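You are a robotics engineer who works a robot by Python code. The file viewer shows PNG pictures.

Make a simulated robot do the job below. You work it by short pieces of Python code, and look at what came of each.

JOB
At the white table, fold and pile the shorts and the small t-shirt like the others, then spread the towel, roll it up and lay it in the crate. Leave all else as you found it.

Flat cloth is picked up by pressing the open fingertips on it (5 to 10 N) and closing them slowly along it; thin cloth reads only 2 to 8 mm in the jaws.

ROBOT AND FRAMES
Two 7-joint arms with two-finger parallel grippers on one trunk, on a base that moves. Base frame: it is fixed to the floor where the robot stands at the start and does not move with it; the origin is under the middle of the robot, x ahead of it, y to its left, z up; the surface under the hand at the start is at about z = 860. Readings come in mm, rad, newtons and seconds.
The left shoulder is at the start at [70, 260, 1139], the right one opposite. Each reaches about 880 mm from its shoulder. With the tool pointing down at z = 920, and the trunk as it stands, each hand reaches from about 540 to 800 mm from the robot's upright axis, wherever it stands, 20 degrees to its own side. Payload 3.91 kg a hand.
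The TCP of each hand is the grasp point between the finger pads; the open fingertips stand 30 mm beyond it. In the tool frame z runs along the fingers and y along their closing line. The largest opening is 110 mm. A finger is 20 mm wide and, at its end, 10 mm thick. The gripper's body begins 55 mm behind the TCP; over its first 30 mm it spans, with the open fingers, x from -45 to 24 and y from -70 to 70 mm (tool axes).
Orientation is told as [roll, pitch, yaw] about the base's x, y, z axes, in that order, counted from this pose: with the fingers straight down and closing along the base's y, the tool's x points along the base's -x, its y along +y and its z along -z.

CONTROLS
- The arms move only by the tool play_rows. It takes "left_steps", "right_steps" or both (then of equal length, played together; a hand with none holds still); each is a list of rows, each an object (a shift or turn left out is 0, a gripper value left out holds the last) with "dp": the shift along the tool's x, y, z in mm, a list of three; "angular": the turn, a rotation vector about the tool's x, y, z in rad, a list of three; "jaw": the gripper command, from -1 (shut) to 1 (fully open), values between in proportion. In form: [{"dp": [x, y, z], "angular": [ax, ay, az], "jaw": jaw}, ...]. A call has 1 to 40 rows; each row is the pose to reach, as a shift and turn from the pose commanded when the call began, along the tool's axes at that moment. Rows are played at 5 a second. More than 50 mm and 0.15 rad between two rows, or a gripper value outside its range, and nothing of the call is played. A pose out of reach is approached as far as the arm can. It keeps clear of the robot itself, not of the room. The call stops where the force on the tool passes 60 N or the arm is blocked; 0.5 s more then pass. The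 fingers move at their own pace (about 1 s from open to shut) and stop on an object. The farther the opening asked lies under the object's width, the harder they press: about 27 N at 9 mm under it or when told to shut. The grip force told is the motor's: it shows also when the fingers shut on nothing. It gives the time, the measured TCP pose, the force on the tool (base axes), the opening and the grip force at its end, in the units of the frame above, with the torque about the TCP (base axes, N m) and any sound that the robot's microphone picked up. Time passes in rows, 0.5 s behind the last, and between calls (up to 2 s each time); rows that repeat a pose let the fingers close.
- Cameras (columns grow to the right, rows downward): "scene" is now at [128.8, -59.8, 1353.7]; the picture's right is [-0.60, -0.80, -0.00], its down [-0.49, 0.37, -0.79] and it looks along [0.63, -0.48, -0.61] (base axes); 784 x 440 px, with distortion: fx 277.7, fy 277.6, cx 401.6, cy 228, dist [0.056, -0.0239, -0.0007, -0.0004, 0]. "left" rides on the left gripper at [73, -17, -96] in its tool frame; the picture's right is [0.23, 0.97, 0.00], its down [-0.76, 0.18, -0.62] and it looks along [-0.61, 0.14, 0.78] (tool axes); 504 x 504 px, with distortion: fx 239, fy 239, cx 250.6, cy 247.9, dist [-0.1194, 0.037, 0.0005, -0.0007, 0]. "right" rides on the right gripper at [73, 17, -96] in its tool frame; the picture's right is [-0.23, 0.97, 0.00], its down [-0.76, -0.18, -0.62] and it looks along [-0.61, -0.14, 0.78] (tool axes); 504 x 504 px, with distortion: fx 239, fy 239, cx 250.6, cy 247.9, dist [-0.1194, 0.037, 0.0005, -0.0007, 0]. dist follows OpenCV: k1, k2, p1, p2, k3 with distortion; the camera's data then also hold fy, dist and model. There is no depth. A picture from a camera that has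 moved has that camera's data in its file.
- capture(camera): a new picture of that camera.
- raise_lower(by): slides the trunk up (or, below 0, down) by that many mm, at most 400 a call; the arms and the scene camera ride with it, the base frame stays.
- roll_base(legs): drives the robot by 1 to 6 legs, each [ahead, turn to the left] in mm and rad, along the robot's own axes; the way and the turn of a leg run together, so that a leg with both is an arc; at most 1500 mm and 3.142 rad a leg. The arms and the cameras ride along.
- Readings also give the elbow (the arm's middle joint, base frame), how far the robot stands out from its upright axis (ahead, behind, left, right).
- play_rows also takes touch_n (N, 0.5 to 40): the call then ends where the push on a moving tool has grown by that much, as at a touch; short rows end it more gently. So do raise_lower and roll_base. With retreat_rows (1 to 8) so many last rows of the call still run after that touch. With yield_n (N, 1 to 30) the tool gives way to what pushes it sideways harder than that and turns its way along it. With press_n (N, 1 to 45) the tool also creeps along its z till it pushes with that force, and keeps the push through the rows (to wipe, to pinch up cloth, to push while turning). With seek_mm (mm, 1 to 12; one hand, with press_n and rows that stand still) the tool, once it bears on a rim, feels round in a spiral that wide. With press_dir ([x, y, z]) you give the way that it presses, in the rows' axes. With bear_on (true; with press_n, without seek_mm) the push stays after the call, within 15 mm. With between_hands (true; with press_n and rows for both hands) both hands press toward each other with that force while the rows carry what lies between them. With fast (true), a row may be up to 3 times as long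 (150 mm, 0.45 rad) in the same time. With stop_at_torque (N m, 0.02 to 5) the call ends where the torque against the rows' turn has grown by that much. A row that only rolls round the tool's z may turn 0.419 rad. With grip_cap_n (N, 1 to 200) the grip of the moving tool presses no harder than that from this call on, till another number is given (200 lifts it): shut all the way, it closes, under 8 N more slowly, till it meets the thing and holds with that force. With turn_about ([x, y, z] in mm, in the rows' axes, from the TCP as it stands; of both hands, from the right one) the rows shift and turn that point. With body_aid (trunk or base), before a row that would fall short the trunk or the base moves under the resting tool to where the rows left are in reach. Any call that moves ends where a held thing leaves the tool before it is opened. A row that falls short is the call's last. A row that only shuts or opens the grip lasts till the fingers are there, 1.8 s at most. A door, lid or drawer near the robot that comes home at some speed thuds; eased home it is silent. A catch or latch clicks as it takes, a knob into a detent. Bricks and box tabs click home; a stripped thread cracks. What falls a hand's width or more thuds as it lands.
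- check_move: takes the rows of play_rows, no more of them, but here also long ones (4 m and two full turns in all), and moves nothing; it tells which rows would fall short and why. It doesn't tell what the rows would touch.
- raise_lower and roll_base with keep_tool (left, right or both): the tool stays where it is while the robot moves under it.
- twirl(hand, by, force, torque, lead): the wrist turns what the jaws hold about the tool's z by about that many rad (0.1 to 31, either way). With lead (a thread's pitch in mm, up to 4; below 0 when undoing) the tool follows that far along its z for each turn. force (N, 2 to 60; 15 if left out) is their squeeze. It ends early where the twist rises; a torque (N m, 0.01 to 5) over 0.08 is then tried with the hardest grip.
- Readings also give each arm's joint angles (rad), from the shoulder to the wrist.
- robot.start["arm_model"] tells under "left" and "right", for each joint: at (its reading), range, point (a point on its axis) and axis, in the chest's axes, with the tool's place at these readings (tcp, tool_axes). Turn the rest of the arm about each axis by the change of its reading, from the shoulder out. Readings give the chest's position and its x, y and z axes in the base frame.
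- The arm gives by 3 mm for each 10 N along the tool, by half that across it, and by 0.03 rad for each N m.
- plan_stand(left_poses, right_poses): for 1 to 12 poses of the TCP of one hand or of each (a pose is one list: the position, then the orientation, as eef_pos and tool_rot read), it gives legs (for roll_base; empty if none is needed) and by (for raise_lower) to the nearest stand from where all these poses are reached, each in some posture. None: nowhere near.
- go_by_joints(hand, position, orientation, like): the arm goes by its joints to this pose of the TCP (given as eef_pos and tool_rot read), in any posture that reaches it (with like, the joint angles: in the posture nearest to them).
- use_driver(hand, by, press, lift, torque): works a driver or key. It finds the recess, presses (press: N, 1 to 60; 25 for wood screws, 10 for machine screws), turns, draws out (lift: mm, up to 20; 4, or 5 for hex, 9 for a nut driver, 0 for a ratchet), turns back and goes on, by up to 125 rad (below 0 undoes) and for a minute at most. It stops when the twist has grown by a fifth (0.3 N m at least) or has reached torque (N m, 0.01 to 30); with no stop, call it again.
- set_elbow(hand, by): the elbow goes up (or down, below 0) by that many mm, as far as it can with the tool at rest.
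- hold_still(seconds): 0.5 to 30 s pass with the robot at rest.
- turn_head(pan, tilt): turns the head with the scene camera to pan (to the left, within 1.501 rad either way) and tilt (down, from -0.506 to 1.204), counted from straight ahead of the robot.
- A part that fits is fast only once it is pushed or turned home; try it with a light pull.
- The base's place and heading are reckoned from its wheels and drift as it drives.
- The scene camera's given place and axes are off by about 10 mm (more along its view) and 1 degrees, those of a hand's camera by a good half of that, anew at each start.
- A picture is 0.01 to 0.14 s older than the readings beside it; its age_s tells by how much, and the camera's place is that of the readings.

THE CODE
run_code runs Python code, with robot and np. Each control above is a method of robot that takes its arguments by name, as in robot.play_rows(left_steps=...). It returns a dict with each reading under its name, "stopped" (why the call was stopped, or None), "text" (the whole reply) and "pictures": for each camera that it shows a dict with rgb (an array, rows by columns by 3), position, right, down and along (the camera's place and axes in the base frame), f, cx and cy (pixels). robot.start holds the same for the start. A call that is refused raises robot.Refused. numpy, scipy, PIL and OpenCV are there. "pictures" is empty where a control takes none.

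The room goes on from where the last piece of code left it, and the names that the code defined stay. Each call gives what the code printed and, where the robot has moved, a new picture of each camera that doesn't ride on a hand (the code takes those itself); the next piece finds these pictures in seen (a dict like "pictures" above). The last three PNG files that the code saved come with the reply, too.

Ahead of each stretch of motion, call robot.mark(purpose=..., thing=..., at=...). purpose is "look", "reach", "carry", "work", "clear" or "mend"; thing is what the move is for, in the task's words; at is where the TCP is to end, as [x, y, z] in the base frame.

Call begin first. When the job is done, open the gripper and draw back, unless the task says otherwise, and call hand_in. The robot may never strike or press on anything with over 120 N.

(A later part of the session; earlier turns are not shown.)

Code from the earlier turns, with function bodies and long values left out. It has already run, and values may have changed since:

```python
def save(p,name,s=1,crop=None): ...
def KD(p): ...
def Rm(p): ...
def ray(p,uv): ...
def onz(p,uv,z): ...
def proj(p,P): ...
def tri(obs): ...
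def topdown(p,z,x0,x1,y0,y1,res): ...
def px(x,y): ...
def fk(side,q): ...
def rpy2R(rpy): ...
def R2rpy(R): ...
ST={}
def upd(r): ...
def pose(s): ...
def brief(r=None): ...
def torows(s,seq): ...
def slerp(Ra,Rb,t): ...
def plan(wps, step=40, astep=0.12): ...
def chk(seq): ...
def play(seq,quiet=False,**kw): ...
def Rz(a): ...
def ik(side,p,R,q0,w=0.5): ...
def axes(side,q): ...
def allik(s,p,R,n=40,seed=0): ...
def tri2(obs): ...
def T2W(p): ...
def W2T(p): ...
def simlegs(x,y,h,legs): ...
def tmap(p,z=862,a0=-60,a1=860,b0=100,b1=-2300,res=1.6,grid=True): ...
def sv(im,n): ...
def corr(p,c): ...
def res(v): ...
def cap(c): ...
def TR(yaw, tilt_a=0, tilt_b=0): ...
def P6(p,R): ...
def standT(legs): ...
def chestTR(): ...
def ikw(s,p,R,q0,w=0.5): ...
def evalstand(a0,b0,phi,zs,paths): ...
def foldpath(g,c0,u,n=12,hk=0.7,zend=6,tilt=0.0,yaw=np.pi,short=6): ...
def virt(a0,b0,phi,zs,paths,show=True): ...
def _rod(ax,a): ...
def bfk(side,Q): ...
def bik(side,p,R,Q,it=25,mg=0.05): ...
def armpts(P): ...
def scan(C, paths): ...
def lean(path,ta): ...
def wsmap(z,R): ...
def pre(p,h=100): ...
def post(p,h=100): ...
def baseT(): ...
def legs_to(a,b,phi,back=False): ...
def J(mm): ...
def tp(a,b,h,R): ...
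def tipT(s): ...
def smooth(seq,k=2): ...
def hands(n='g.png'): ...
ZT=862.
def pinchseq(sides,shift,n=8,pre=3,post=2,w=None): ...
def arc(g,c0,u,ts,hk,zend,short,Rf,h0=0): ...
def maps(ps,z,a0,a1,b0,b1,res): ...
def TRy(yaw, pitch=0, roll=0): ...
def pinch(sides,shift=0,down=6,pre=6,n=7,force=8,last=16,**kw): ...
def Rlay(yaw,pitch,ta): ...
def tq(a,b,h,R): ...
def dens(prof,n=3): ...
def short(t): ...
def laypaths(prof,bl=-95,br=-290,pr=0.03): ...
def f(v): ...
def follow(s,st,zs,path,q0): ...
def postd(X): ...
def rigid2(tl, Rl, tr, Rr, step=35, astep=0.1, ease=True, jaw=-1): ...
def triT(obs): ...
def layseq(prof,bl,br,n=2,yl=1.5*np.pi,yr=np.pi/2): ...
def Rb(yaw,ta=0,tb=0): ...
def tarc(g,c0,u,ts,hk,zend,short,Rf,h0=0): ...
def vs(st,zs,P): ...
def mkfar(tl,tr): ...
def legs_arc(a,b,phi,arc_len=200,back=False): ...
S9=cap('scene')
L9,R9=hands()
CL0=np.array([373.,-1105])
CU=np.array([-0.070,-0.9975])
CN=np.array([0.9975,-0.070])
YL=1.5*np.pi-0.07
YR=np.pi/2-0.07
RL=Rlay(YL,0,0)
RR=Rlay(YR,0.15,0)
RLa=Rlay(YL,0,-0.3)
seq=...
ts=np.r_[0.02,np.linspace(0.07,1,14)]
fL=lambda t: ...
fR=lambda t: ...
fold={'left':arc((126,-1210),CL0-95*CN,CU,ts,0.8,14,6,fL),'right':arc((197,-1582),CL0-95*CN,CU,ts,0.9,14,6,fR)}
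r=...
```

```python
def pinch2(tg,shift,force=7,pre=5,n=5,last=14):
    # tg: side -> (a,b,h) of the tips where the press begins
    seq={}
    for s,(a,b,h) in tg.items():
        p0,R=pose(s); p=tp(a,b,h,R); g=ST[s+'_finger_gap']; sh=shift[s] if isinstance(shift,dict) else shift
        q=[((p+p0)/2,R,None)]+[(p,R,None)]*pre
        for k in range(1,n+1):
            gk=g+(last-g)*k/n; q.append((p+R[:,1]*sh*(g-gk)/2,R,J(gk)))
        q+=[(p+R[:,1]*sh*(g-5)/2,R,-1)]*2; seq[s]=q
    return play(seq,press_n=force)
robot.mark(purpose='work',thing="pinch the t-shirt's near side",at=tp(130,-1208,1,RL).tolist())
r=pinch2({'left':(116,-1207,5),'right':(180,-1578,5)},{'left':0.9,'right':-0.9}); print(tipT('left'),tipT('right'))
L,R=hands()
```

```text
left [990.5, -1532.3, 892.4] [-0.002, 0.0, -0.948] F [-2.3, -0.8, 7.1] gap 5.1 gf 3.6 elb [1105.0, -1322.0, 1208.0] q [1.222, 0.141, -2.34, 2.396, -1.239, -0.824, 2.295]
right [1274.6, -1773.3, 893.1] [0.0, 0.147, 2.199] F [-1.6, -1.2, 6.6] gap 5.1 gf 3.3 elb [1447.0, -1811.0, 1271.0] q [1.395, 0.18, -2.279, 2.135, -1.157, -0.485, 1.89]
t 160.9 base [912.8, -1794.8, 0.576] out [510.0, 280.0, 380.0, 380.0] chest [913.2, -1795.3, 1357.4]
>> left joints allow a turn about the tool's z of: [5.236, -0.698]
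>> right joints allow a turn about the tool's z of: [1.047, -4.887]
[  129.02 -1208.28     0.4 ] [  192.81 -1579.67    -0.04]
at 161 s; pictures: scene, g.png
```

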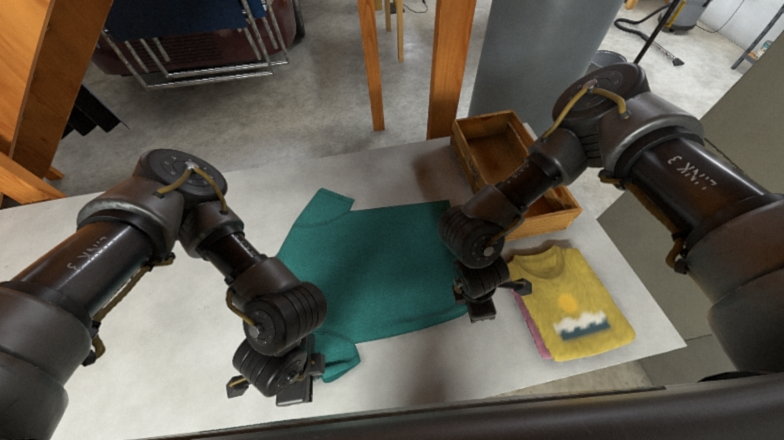

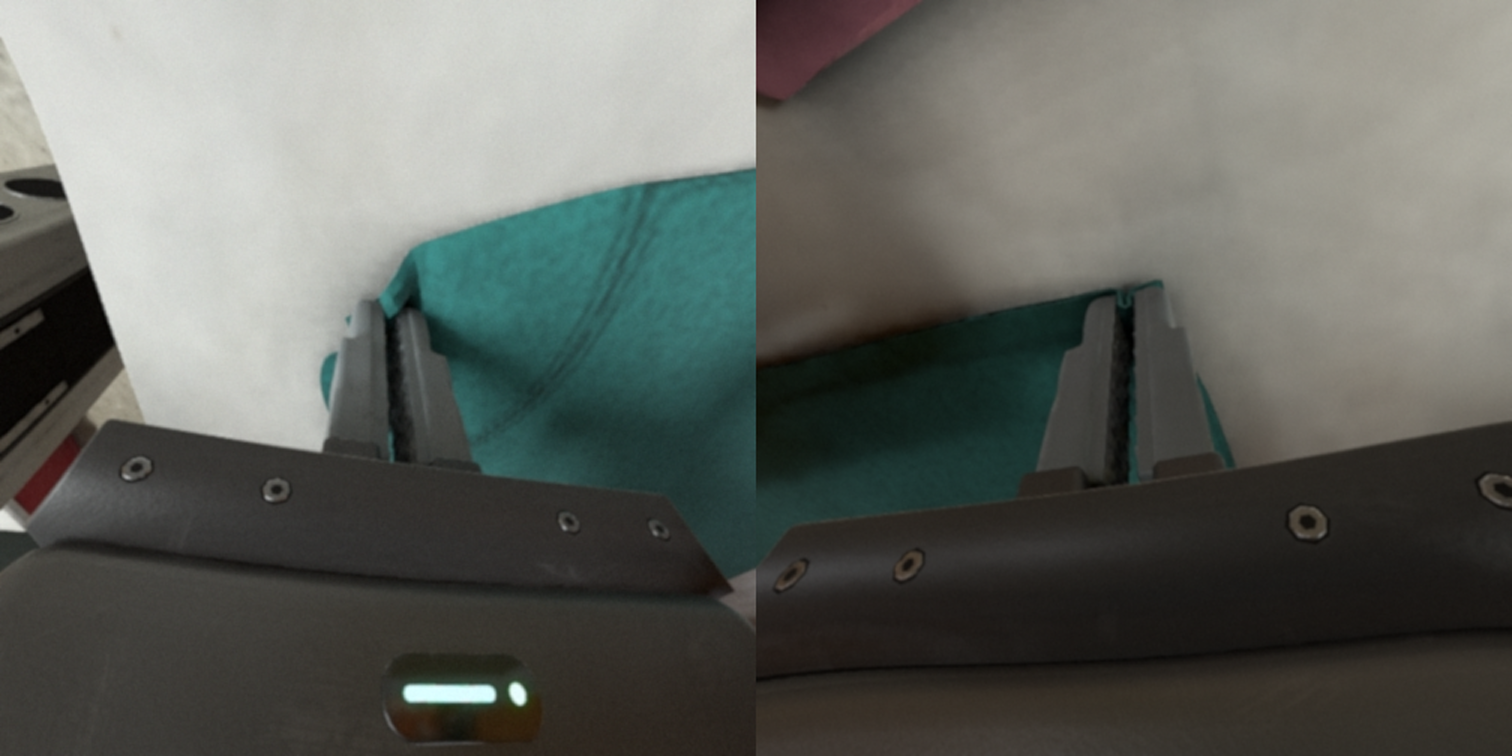

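```python
gL=tipT('left');gR=tipT('right')
fL=lambda t:Rlay(YL,0,-0.6*min(1,t*2.2)); fR=lambda t:Rlay(YR,0.15,-0.8*t)
ts=np.r_[0.02,np.linspace(0.07,1,16)]
fold={'left':arc(gL,CL0-97*CN,CU,ts,0.8,14,8,fL),'right':arc(gR,CL0-97*CN,CU,ts,0.85,14,8,fR)}
r=chk(fold)
if 'every row' in r['text']:
    robot.mark(purpose='work',thing="fold the t-shirt's near side in",at=fold['left'][-1][0].tolist())
    r=play(fold); L,R=hands(); print(tipT('left'),tipT('right'))
    S=cap('scene'); sv(tmap(S,ZT+5,a0=50,a1=700,b0=-1000,b1=-1720,res=0.65),'f.png')
```

```text
check(17 rows): every row is in reach
left [1223.4, -1362.0, 899.9] [-0.597, -0.042, -0.932] F [-0.7, 0.2, 0.1] gap 4.8 gf 2.3 elb [1137.0, -1330.0, 1273.0] q [1.405, 0.077, -2.402, 0.899, -1.117, 0.864, 0.881]
right [1365.7, -1706.6, 896.1] [0.806, 0.159, 2.318] F [0.1, 0.7, -0.4] gap 5.1 gf 2.9 elb [1364.0, -1715.0, 1237.0] q [1.307, -0.175, -2.573, 0.785, -1.433, 0.956, 0.667]
t 167.9 base [912.8, -1794.8, 0.576] out [670.0, 280.0, 350.0, 330.0] chest [914.5, -1794.7, 1358.6]
>> left joints allow a turn about the tool's z of: [4.014, -2.443]
>> right joints allow a turn about the tool's z of: [0.0, -3.665]
[  400.13 -1226.6     12.69] [  284.35 -1586.77    12.01]
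at 168 s; pictures: scene, g.png, f.png
```

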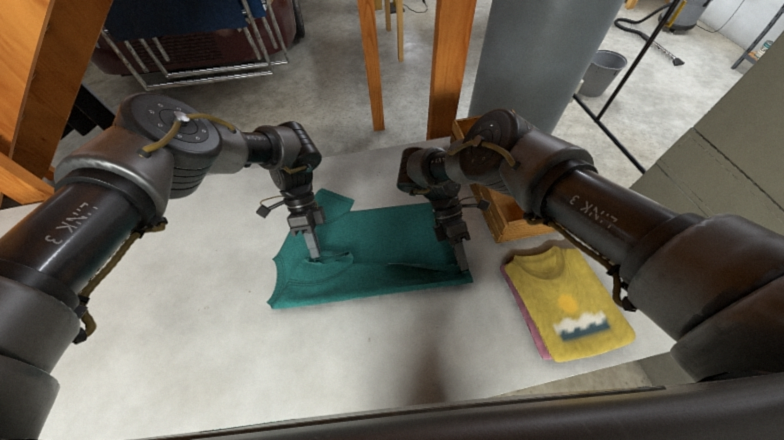

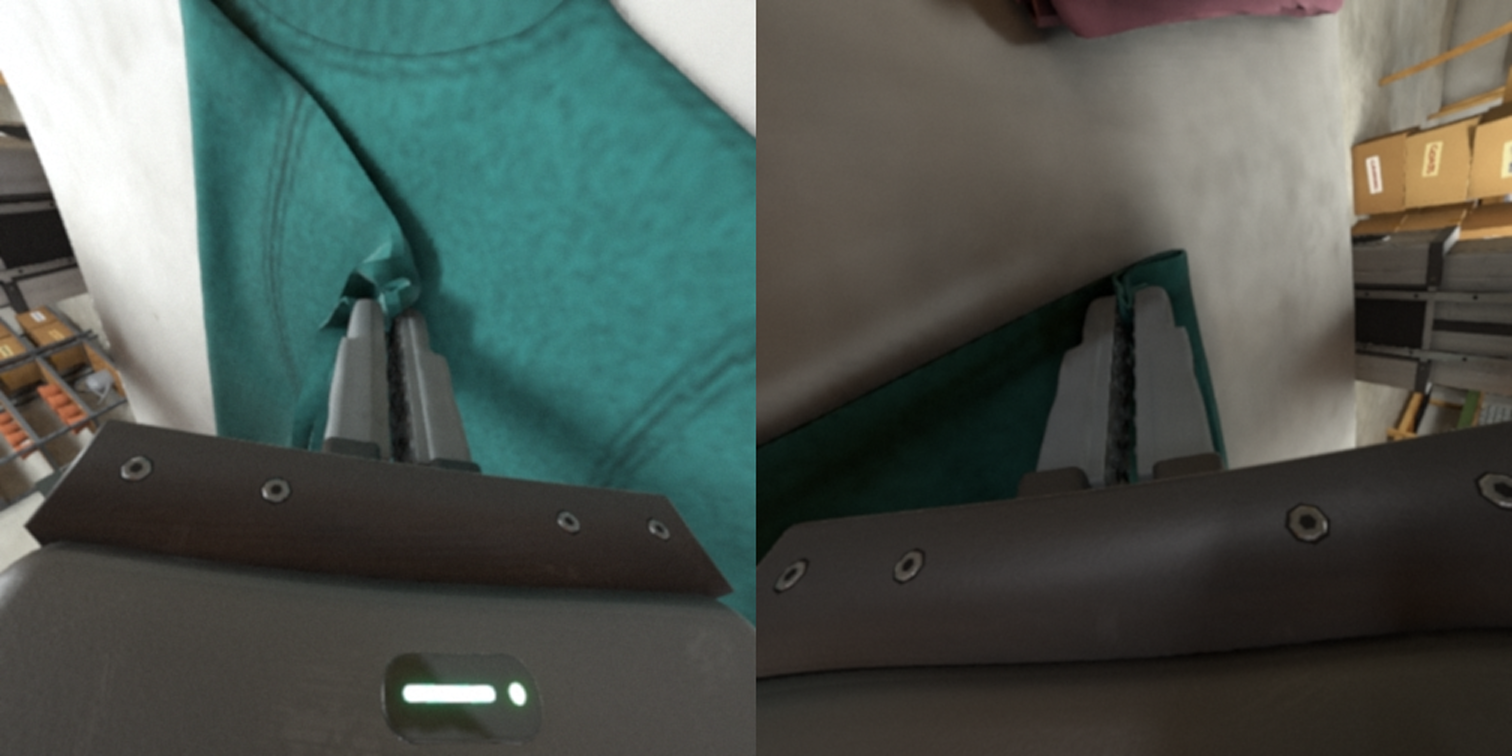

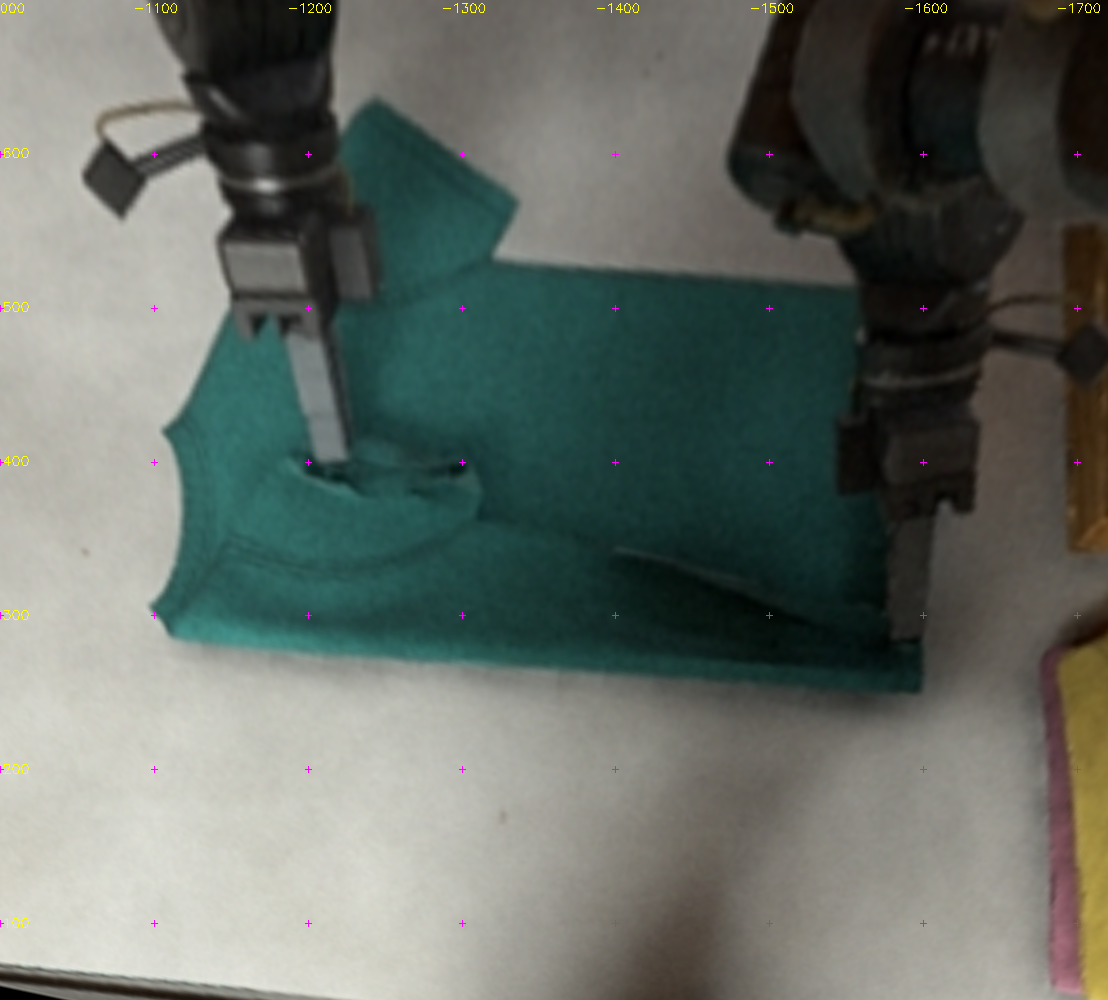

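```python
def prof2(s,pts,Rf,n=2):
    P=dens(pts,n)[1:]; return [(tp(a,b,h,Rf(t)),Rf(t),-1) for a,b,h,t in P]
FL=lambda t:Rlay(YL,0,t); FR=lambda t:Rlay(YR,0.15,t)
seq={'left':prof2('left',[(400,-1226,13,-0.6),(350,-1223,75,-0.6),(280,-1218,105,-0.6),(310,-1220,75,-0.6),(345,-1223,42,-0.65),(368,-1224,14,-0.7)],FL),
     'right':prof2('right',[(284,-1587,12,-0.8),(262,-1585,28,-0.7),(232,-1583,32,-0.6),(243,-1584,27,-0.65),(252,-1584,20,-0.75),(258,-1585,13,-0.8)],FR)}
r=chk(seq)
if 'every row' in r['text']:
    robot.mark(purpose='mend',thing="the t-shirt's near fold, too far in",at=seq['left'][-1][0].tolist())
    r=play(seq); L,R=hands(); print(tipT('left'),tipT('right'))
    S=cap('scene'); sv(tmap(S,ZT+5,a0=50,a1=700,b0=-1000,b1=-1720,res=0.65),'f.png')
```

```text
check(10 rows): every row is in reach
left [1199.4, -1379.2, 899.4] [-0.7, -0.04, -0.934] F [-0.2, 0.0, 0.3] gap 3.3 gf 27.4 elb [1135.0, -1333.0, 1262.0] q [1.374, 0.073, -2.381, 0.904, -1.213, 0.904, 0.822]
right [1345.1, -1720.3, 897.3] [0.81, 0.152, 2.327] F [0.4, 0.7, -0.4] gap 3.5 gf 27.2 elb [1392.0, -1734.0, 1259.0] q [1.37, -0.084, -2.477, 1.061, -1.299, 0.84, 0.894]
t 171.5 base [912.8, -1794.8, 0.576] out [650.0, 280.0, 350.0, 320.0] chest [914.6, -1794.7, 1358.0]
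>> left joints allow a turn about the tool's z of: [4.014, -2.269]
>> right joints allow a turn about the tool's z of: [2.094, -3.84]
[  368.23 -1224.16    14.07] [  259.7  -1584.15    13.34]
at 172 s; pictures: scene, g.png, f.png
```

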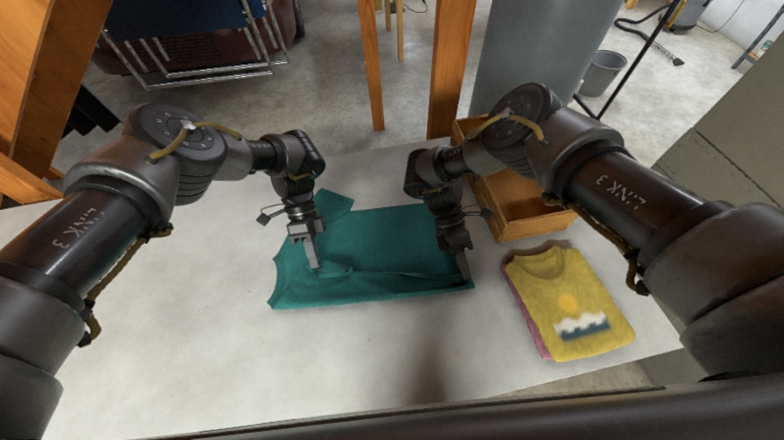

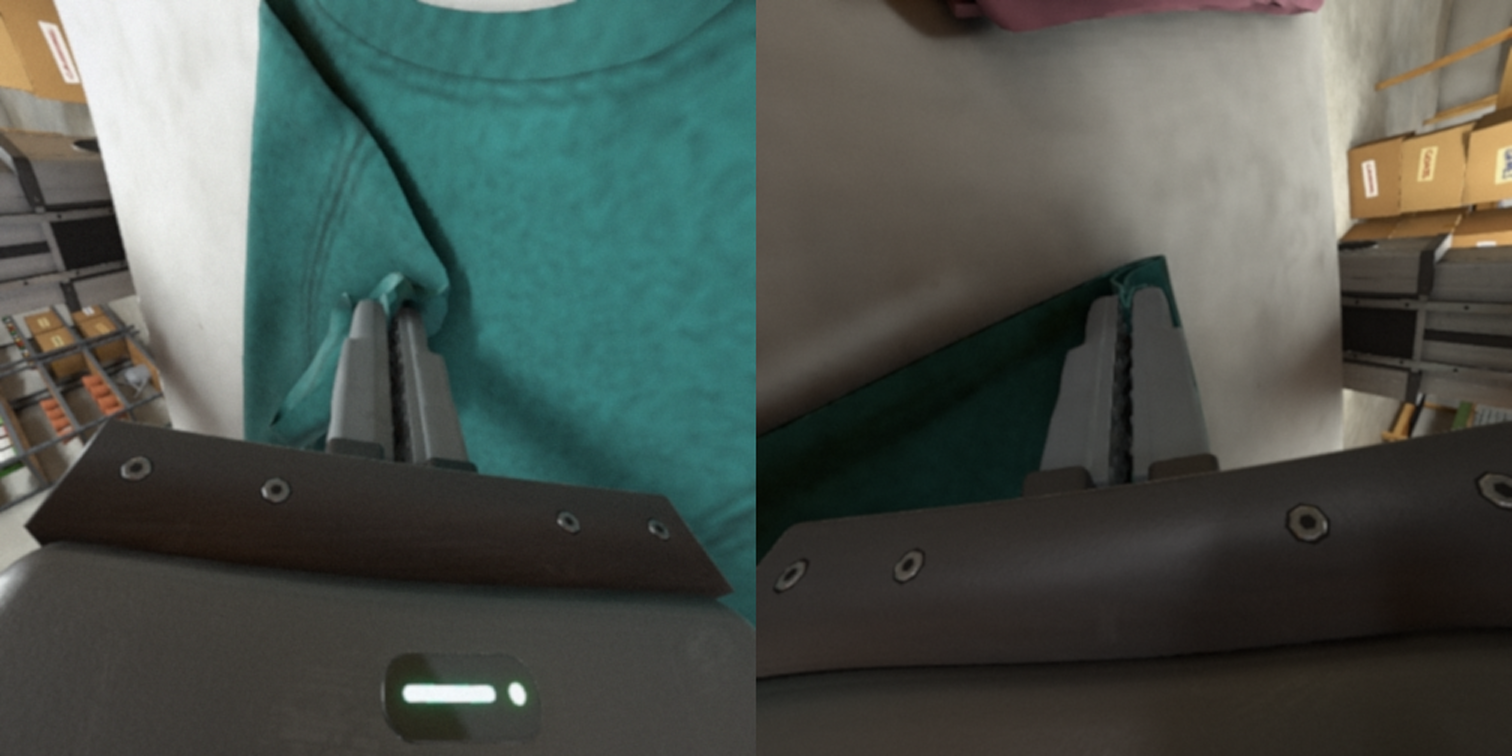

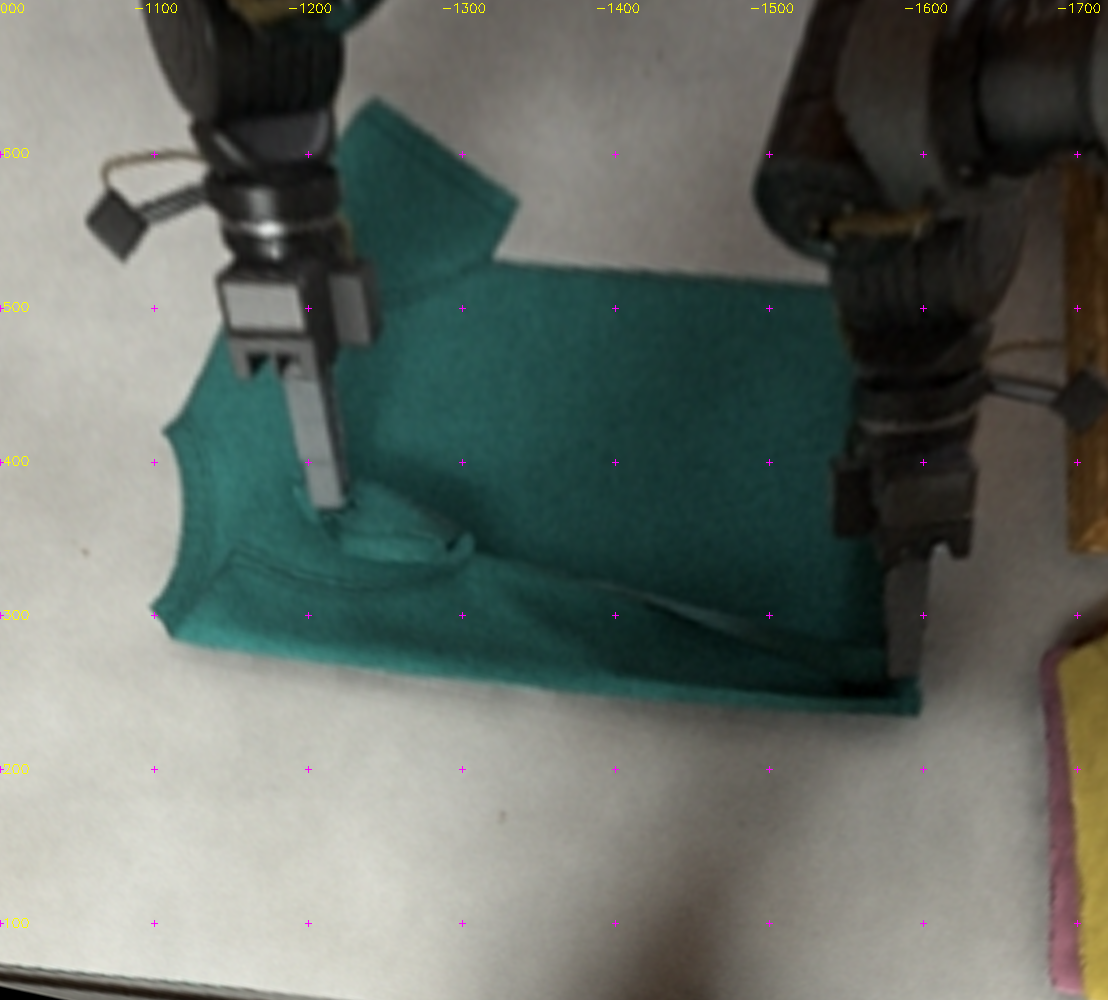

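```python
A=FL(-0.7);B=FR(-0.8);A1=FL(-0.45);B1=FR(-0.5);A2=FL(0);B2=Rlay(YR,0.22,0)
wp={'left':[(tp(368,-1224,15,A),A,J(12)),(tp(370,-1224,17,A),A,J(16)),(tp(425,-1228,15,A1),A1,J(16)),(tp(480,-1235,70,A2),A2,J(38))],
 'right':[(tp(260,-1584,15,B),B,J(12)),(tp(262,-1584,17,B),B,J(16)),(tp(325,-1588,15,B1),B1,J(16)),(tp(420,-1595,70,B2),B2,J(38))]}
seq=plan(wp,step=[10,10,15,35],astep=0.12); r=chk(seq)
if 'every row' in r['text']:
    robot.mark(purpose='clear',thing="the t-shirt's near side",at=seq['left'][-1][0].tolist())
    r=play(seq); L,R=hands(); print(tipT('left'),tipT('right'))
    S=cap('scene'); sv(tmap(S,ZT+5,a0=150,a1=700,b0=-1000,b1=-1720,res=0.6),'f.png')
```

```text
check(11 rows): every row is in reach
left [1277.2, -1327.6, 962.6] [0.005, 0.0, -0.943] F [-0.3, -0.1, -0.1] gap 38.3 gf 0.0 elb [1085.0, -1257.0, 1347.0] q [1.585, 0.33, -2.119, 1.47, -1.028, 0.059, 1.206]
right [1458.3, -1637.2, 962.6] [0.002, 0.223, 2.199] F [-0.3, -0.1, -0.2] gap 37.4 gf 0.1 elb [1440.0, -1778.0, 1363.0] q [1.634, 0.098, -2.26, 1.457, -1.115, 0.08, 1.311]
t 174.4 base [912.8, -1794.8, 0.576] out [620.0, 280.0, 440.0, 350.0] chest [915.2, -1794.4, 1358.3]
>> left joints allow a turn about the tool's z of: [4.363, -1.92]
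>> right joints allow a turn about the tool's z of: [1.745, -4.363]
[  480.53 -1234.52    70.6 ] [  420.86 -1594.91    69.13]
at 174 s; pictures: scene, g.png, f.png
```

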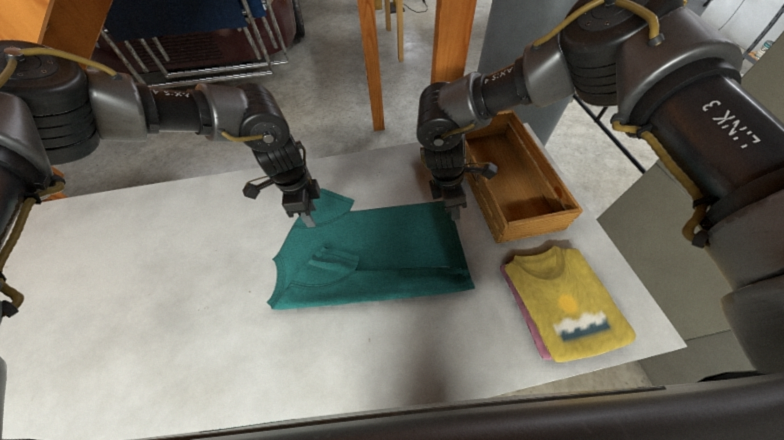

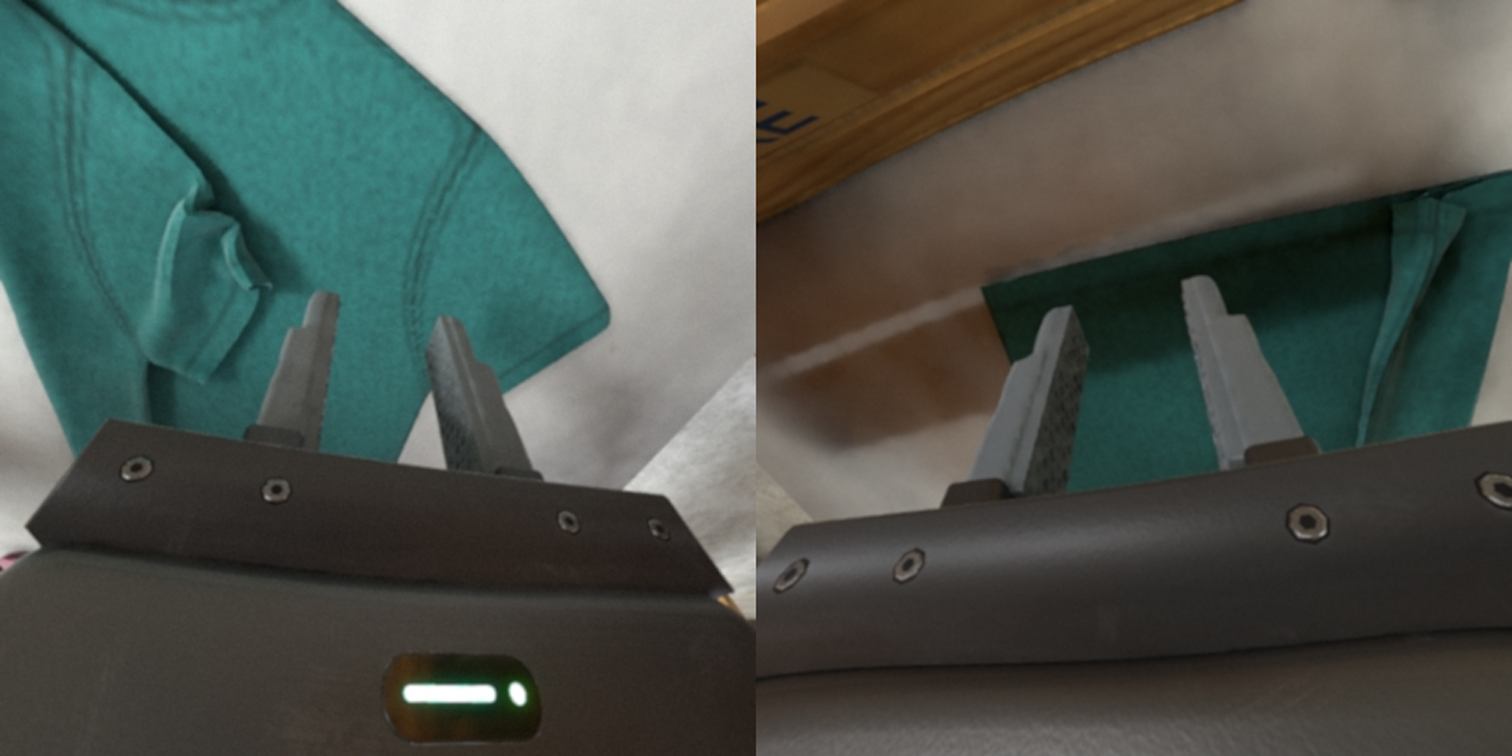

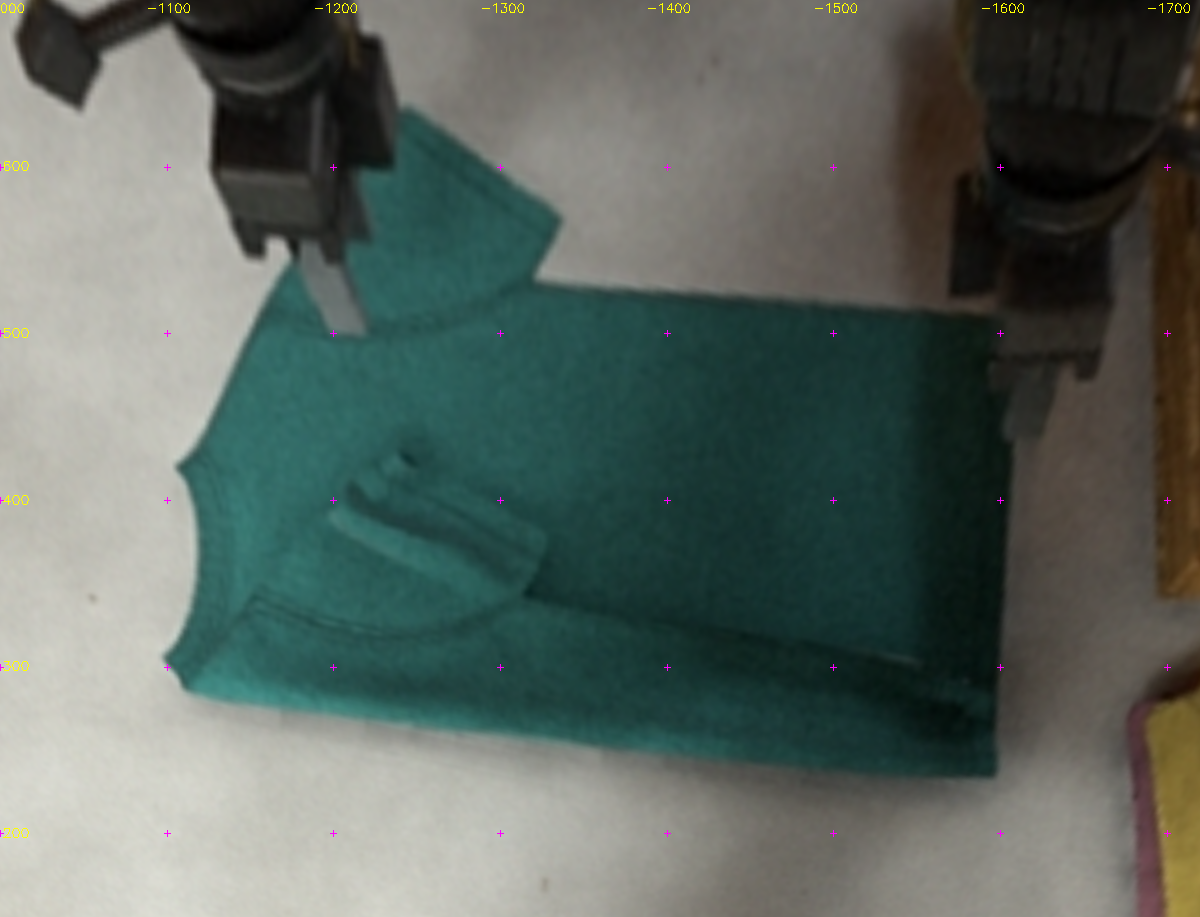

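```python
print(W2T(onz(L,[(608/1.5,315/1.5)],ZT+2)),W2T(onz(R,[((983-756)/1.5,287/1.5)],ZT+2)))
robot.mark(purpose='reach',thing="the t-shirt's far sleeve and hem corner",at=T2W([605,-1248,905]).tolist())
r=upd(robot.roll_base(legs=[[40,0]])); print(baseT())
RL=FL(0); RR=Rlay(YR,0.22,0)
seq=smooth(plan({'left':[(tp(590,-1246,45,RL),RL,J(38)),(tp(606,-1248,10,RL),RL,J(38))],'right':[(tp(480,-1600,45,RR),RR,J(38)),(tp(486,-1603,10,RR),RR,J(38))]},step=[35,20],astep=0.1),1)
CL0=np.array([363.,-1102]); CU=np.array([-0.063,-0.998]); CN=np.array([0.998,-0.063])
fL=lambda t:Rlay(YL,0,0.45*t); fR=lambda t:Rlay(YR,0.22,0.75*t)
fold={'left':arc((592,-1247),CL0+100*CN,CU,ts,0.8,22,30,fL),'right':arc((472,-1602),CL0+100*CN,CU,ts,0.85,14,22,fR)}
r=chk({s:seq[s]+[(seq[s][-1][0]-[0,0,16],seq[s][-1][1],None)]+fold[s] for s in seq})
if 'every row' in r['text']:
    r=play(seq); L,R=hands(); print(tipT('left'),tipT('right'))
    sv(np.hstack([tmap(L,ZT+2,a0=530,a1=680,b0=-1180,b1=-1330,res=0.25),tmap(R,ZT+2,a0=410,a1=560,b0=-1520,b1=-1670,res=0.25)]),'f.png')
```

```text
[[  641.62 -1244.27   864.  ]] [[  507.64 -1616.48   864.  ]]
[  -52.71 -1366.35    -0.12]
check(23 rows): every row is in reach
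left [1380.5, -1258.9, 904.2] [0.004, -0.002, -0.942] F [-0.5, 0.0, 0.0] gap 38.3 gf 0.1 elb [1169.0, -1303.0, 1280.0] q [1.412, 0.099, -2.192, 0.773, -0.984, 0.312, 0.873]
right [1511.0, -1603.4, 905.7] [-0.003, 0.225, 2.197] F [-0.1, 0.0, -0.2] gap 37.4 gf 0.0 elb [1462.0, -1745.0, 1306.0] q [1.485, 0.056, -2.255, 1.203, -1.098, 0.058, 1.161]
t 178.2 base [943.2, -1774.2, 0.575] out [700.0, 280.0, 360.0, 340.0] chest [948.2, -1772.5, 1357.8]
>> left joints allow a turn about the tool's z of: [4.189, -2.793]
>> right joints allow a turn about the tool's z of: [2.094, -4.363]
[  603.83 -1247.91    12.18] [  483.11 -1602.74    12.23]
at 178 s; pictures: scene, g.png, f.png
```

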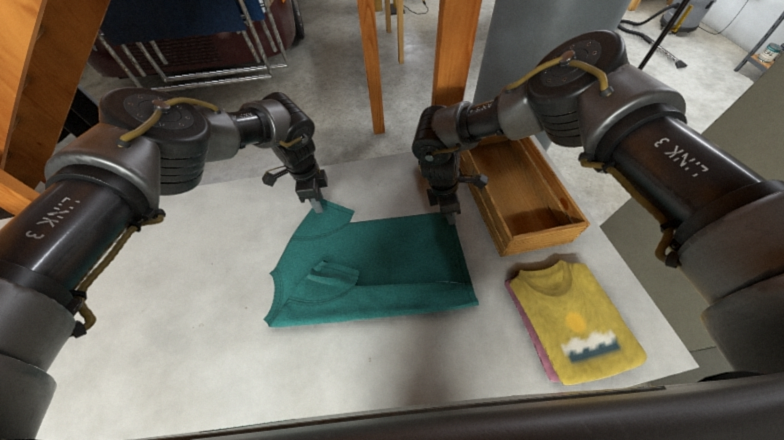

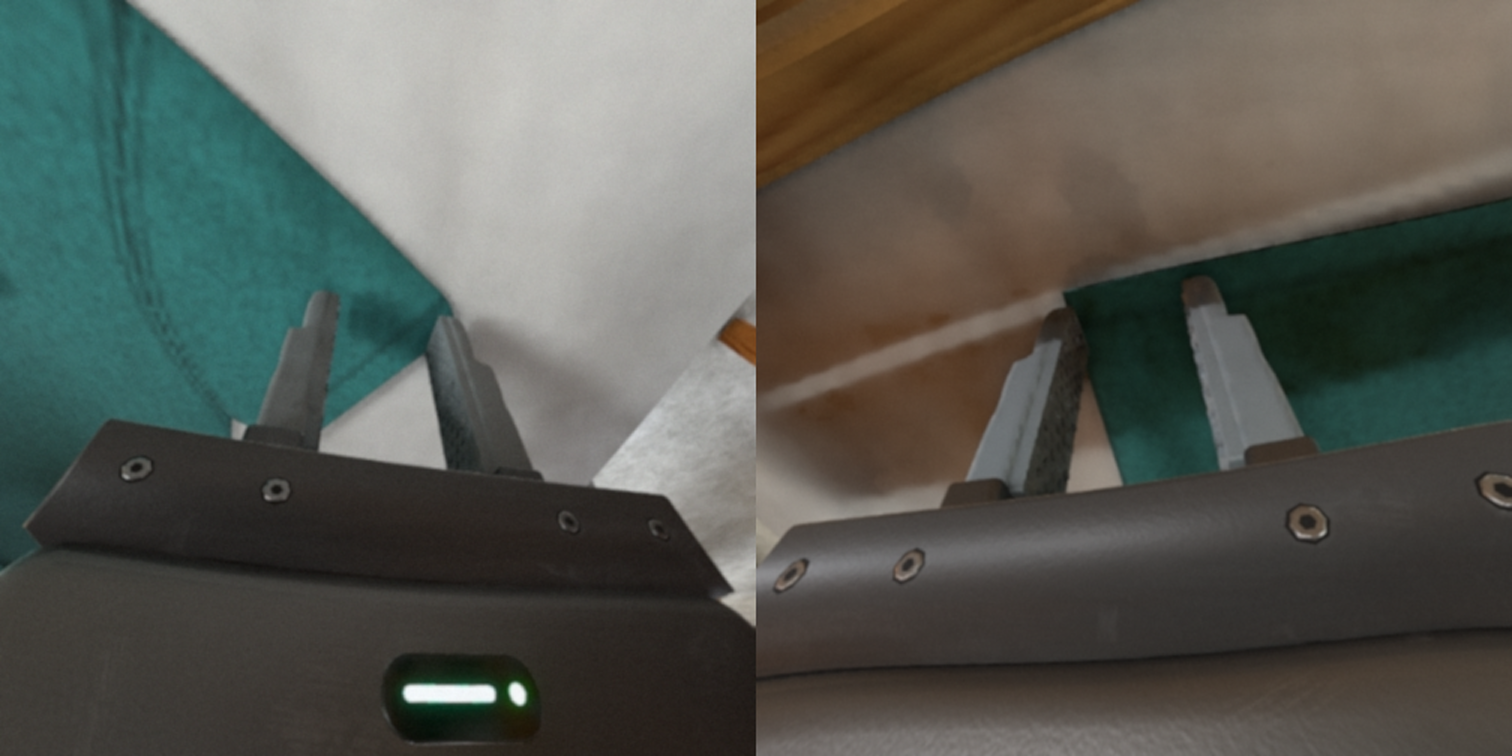

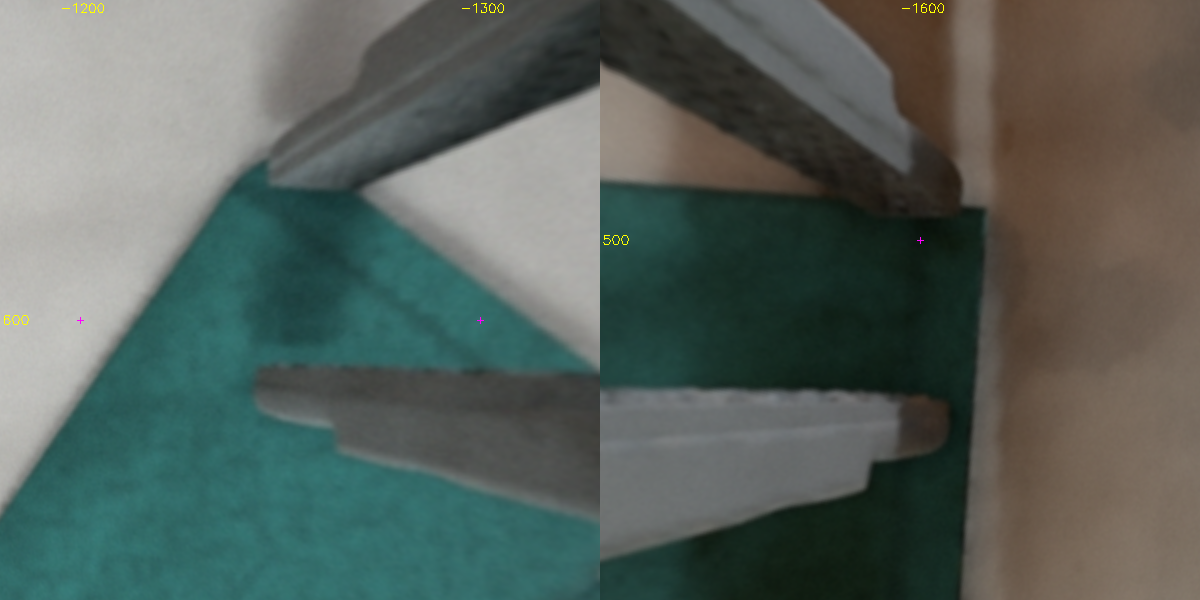

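```python
robot.mark(purpose='work',thing="pinch the t-shirt's far side",at=tp(590,-1246,1,RL).tolist())
r=pinch2({'left':(605,-1246,5),'right':(483,-1603,5)},{'left':-1.0,'right':1.0}); gL=tipT('left');gR=tipT('right'); print(gL,gR)
if 2<ST['left_finger_gap']<9 and 2<ST['right_finger_gap']<9:
    fold={'left':arc(gL,CL0+100*CN,CU,ts,0.75,22,28,fL),'right':arc(gR,CL0+100*CN,CU,ts,0.8,14,20,fR)}
    r=chk(fold)
    if 'every row' in r['text']:
        robot.mark(purpose='work',thing="fold the t-shirt's far side in",at=fold['left'][-1][0].tolist())
        r=play(fold); print(tipT('left'),tipT('right'))
L,R=hands()
S=cap('scene'); sv(tmap(S,ZT+8,a0=150,a1=700,b0=-1000,b1=-1720,res=0.6),'f.png')
```

```text
left [1367.7, -1266.6, 893.3] [0.007, -0.004, -0.942] F [1.4, 1.4, 6.8] gap 4.8 gf 4.2 elb [1159.0, -1292.0, 1276.0] q [1.398, 0.14, -2.157, 0.86, -0.976, 0.239, 0.899]
right [1499.0, -1614.2, 893.4] [-0.01, 0.216, 2.192] F [1.4, 1.1, 7.4] gap 4.8 gf 3.7 elb [1467.0, -1754.0, 1297.0] q [1.463, 0.084, -2.243, 1.26, -1.087, -0.002, 1.194]
t 181.3 base [943.3, -1774.2, 0.575] out [680.0, 280.0, 370.0, 350.0] chest [947.3, -1773.4, 1357.8]
>> left joints allow a turn about the tool's z of: [4.189, -5.934]
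>> right joints allow a turn about the tool's z of: [2.094, -4.363]
[  589.15 -1245.7      1.26] [  467.18 -1603.11    -0.04]
check(17 rows): every row is in reach
left [1162.0, -1417.2, 908.7] [0.445, 0.033, -0.943] F [-0.2, -0.3, 0.2] gap 4.6 gf 4.5 elb [1159.0, -1295.0, 1268.0] q [1.389, 0.122, -2.375, 2.199, -1.323, -0.972, 2.269]
right [1442.3, -1658.0, 895.6] [-0.747, 0.119, 2.065] F [-1.0, -0.3, 0.9] gap 4.6 gf 3.2 elb [1455.0, -1756.0, 1252.0] q [1.344, 0.065, -2.382, 1.861, -1.368, -1.091, 2.166]
t 185.3 base [943.2, -1774.2, 0.575] out [520.0, 280.0, 360.0, 340.0] chest [948.4, -1773.0, 1358.7]
>> left joints allow a turn about the tool's z of: [5.236, -0.698]
>> right joints allow a turn about the tool's z of: [0.873, -5.236]
[  347.46 -1229.59    19.31] [  415.21 -1600.66    10.56]
at 186 s; pictures: scene, g.png, f.png
```

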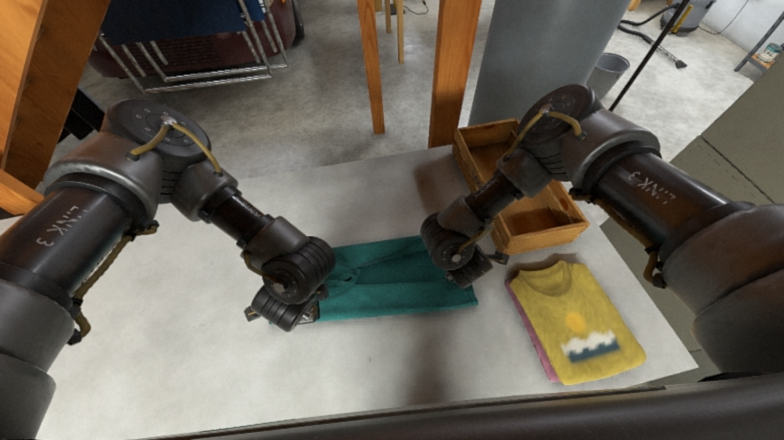

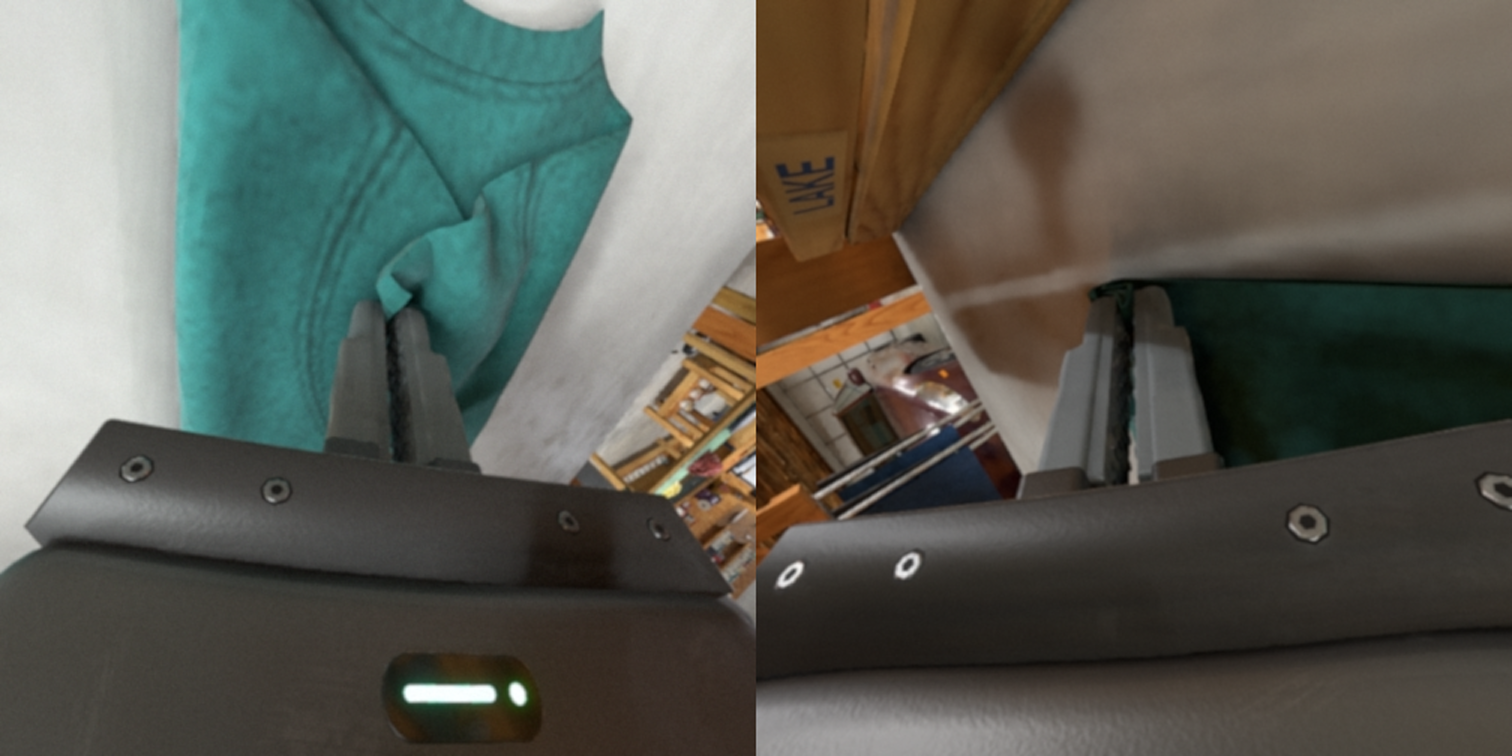

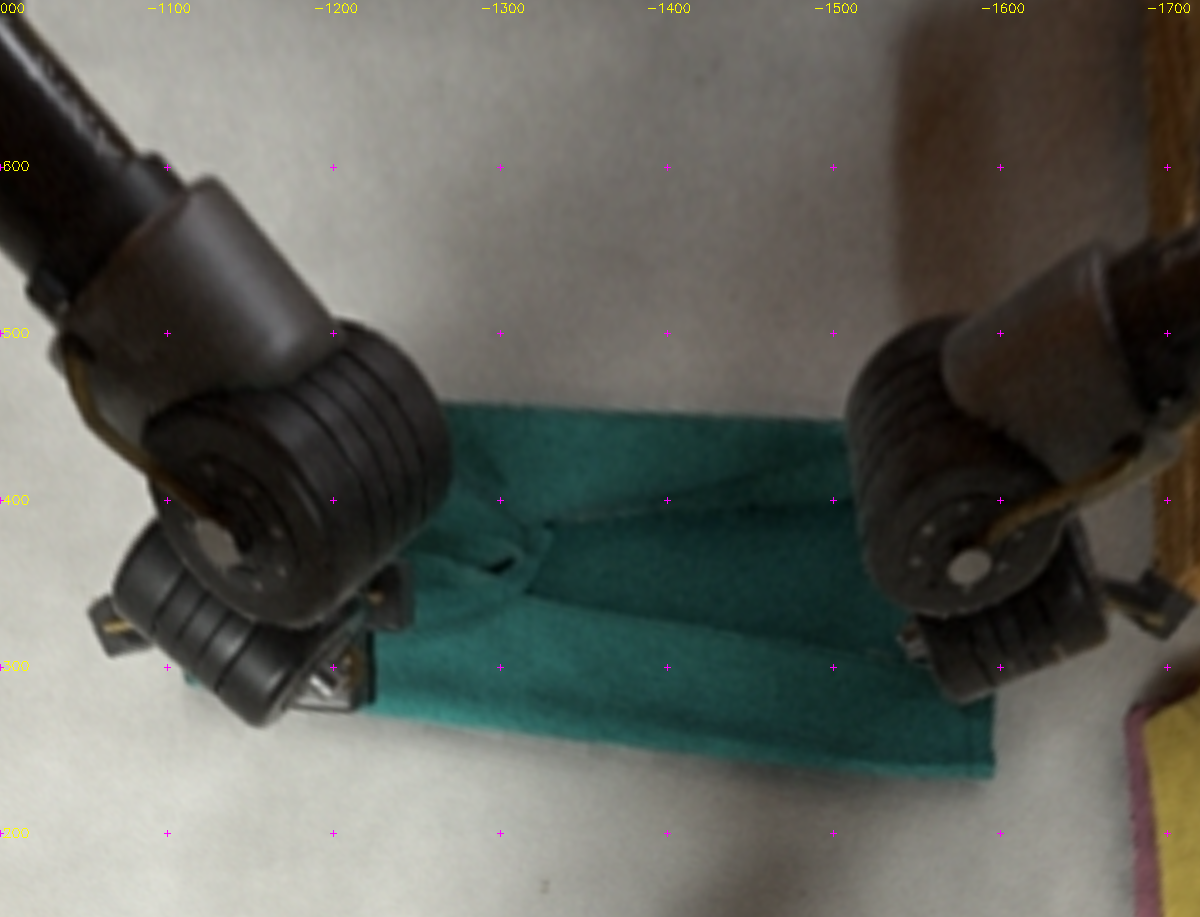

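```python
A=Rlay(YL,0,0.5);B=Rlay(YR,0.22,0.8);A1=Rlay(YL,0,0.3);B1=Rlay(YR,0.22,0.5);A2=Rlay(YL,0,0);B2=Rlay(YR,0.1,0)
wp={'left':[(tp(338,-1229,20,A),A,-1),(tp(338,-1229,20,A),A,J(12)),(tp(336,-1229,20,A),A,J(16)),(tp(288,-1226,17,A1),A1,J(16)),(tp(300,-1200,60,A2),A2,J(30)),(tp(400,-1060,150,A2),A2,J(44))],
 'right':[(tp(390,-1599,13,B),B,-1),(tp(390,-1599,14,B),B,J(12)),(tp(388,-1599,16,B),B,J(16)),(tp(335,-1596,13,B1),B1,J(16)),(tp(320,-1596,60,B2),B2,J(30)),(tp(330,-1640,150,B2),B2,J(44))]}
seq=plan(wp,step=[10,10,10,14,30,40],astep=0.12); r=chk(seq)
if 'every row' in r['text']:
    robot.mark(purpose='clear',thing="the t-shirt's far side",at=seq['left'][-1][0].tolist())
    r=play(seq); L,R=hands(); print(tipT('left'),tipT('right'))
    S=cap('scene'); sv(tmap(S,ZT+8,a0=150,a1=550,b0=-1050,b1=-1680,res=0.45),'f.png')
```

```text
check(19 rows): right hand would fall short: row 3, 4, 5, 6 (row 3: joint 3, 5 at its end (1 is at the shoulder); short by 9.0 mm and 0.017 rad; another posture of the arm reaches the last pose; with body_aid the robot looks for a place from which the rows are in reach)
at 186 s; pictures: scene
```

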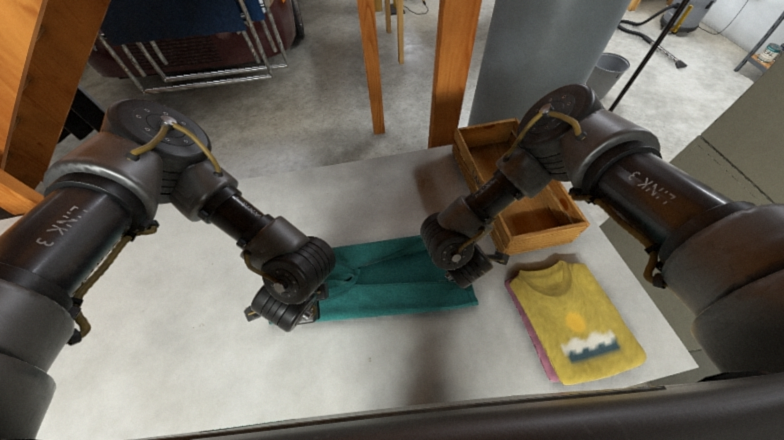

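```python
B=Rlay(YR,0.2,0.66);B1=Rlay(YR,0.18,0.4)
wp['right']=[(tp(390,-1599,13,B),B,-1),(tp(390,-1599,14,B),B,J(12)),(tp(388,-1599,15,B),B,J(16)),(tp(335,-1596,12,B1),B1,J(16)),(tp(320,-1596,60,B2),B2,J(30)),(tp(330,-1640,150,B2),B2,J(44))]
seq=plan(wp,step=[10,10,10,14,30,40],astep=0.12); r=chk(seq)
if 'every row' in r['text']:
    robot.mark(purpose='clear',thing="the t-shirt's far side",at=seq['left'][-1][0].tolist())
    r=play(seq); L,R=hands(); print(tipT('left'),tipT('right'))
    S=cap('scene'); sv(tmap(S,ZT+8,a0=150,a1=550,b0=-1050,b1=-1680,res=0.45),'f.png')
```

```text
check(18 rows): every row is in reach
left [1102.8, -1245.2, 1042.5] [-0.002, 0.003, -0.948] F [-0.4, 0.0, 0.1] gap 43.8 gf 0.2 elb [915.0, -1143.0, 1401.0] q [1.803, 0.923, -2.133, 2.138, -1.182, -0.079, 1.206]
right [1418.9, -1732.8, 1043.3] [0.0, 0.099, 2.19] F [-0.2, -0.2, -0.3] gap 43.8 gf 0.1 elb [1520.0, -1888.0, 1409.0] q [1.756, 0.473, -2.068, 2.18, -1.237, -0.089, 1.613]
t 190.4 base [943.2, -1774.2, 0.575] out [480.0, 280.0, 620.0, 480.0] chest [947.9, -1772.8, 1359.4]
>> left joints allow a turn about the tool's z of: [4.189, -1.745]
>> right joints allow a turn about the tool's z of: [1.396, -4.538]
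[  399.07 -1059.48   150.47] [  329.67 -1639.49   150.46]
at 190 s; pictures: scene, g.png, f.png
```

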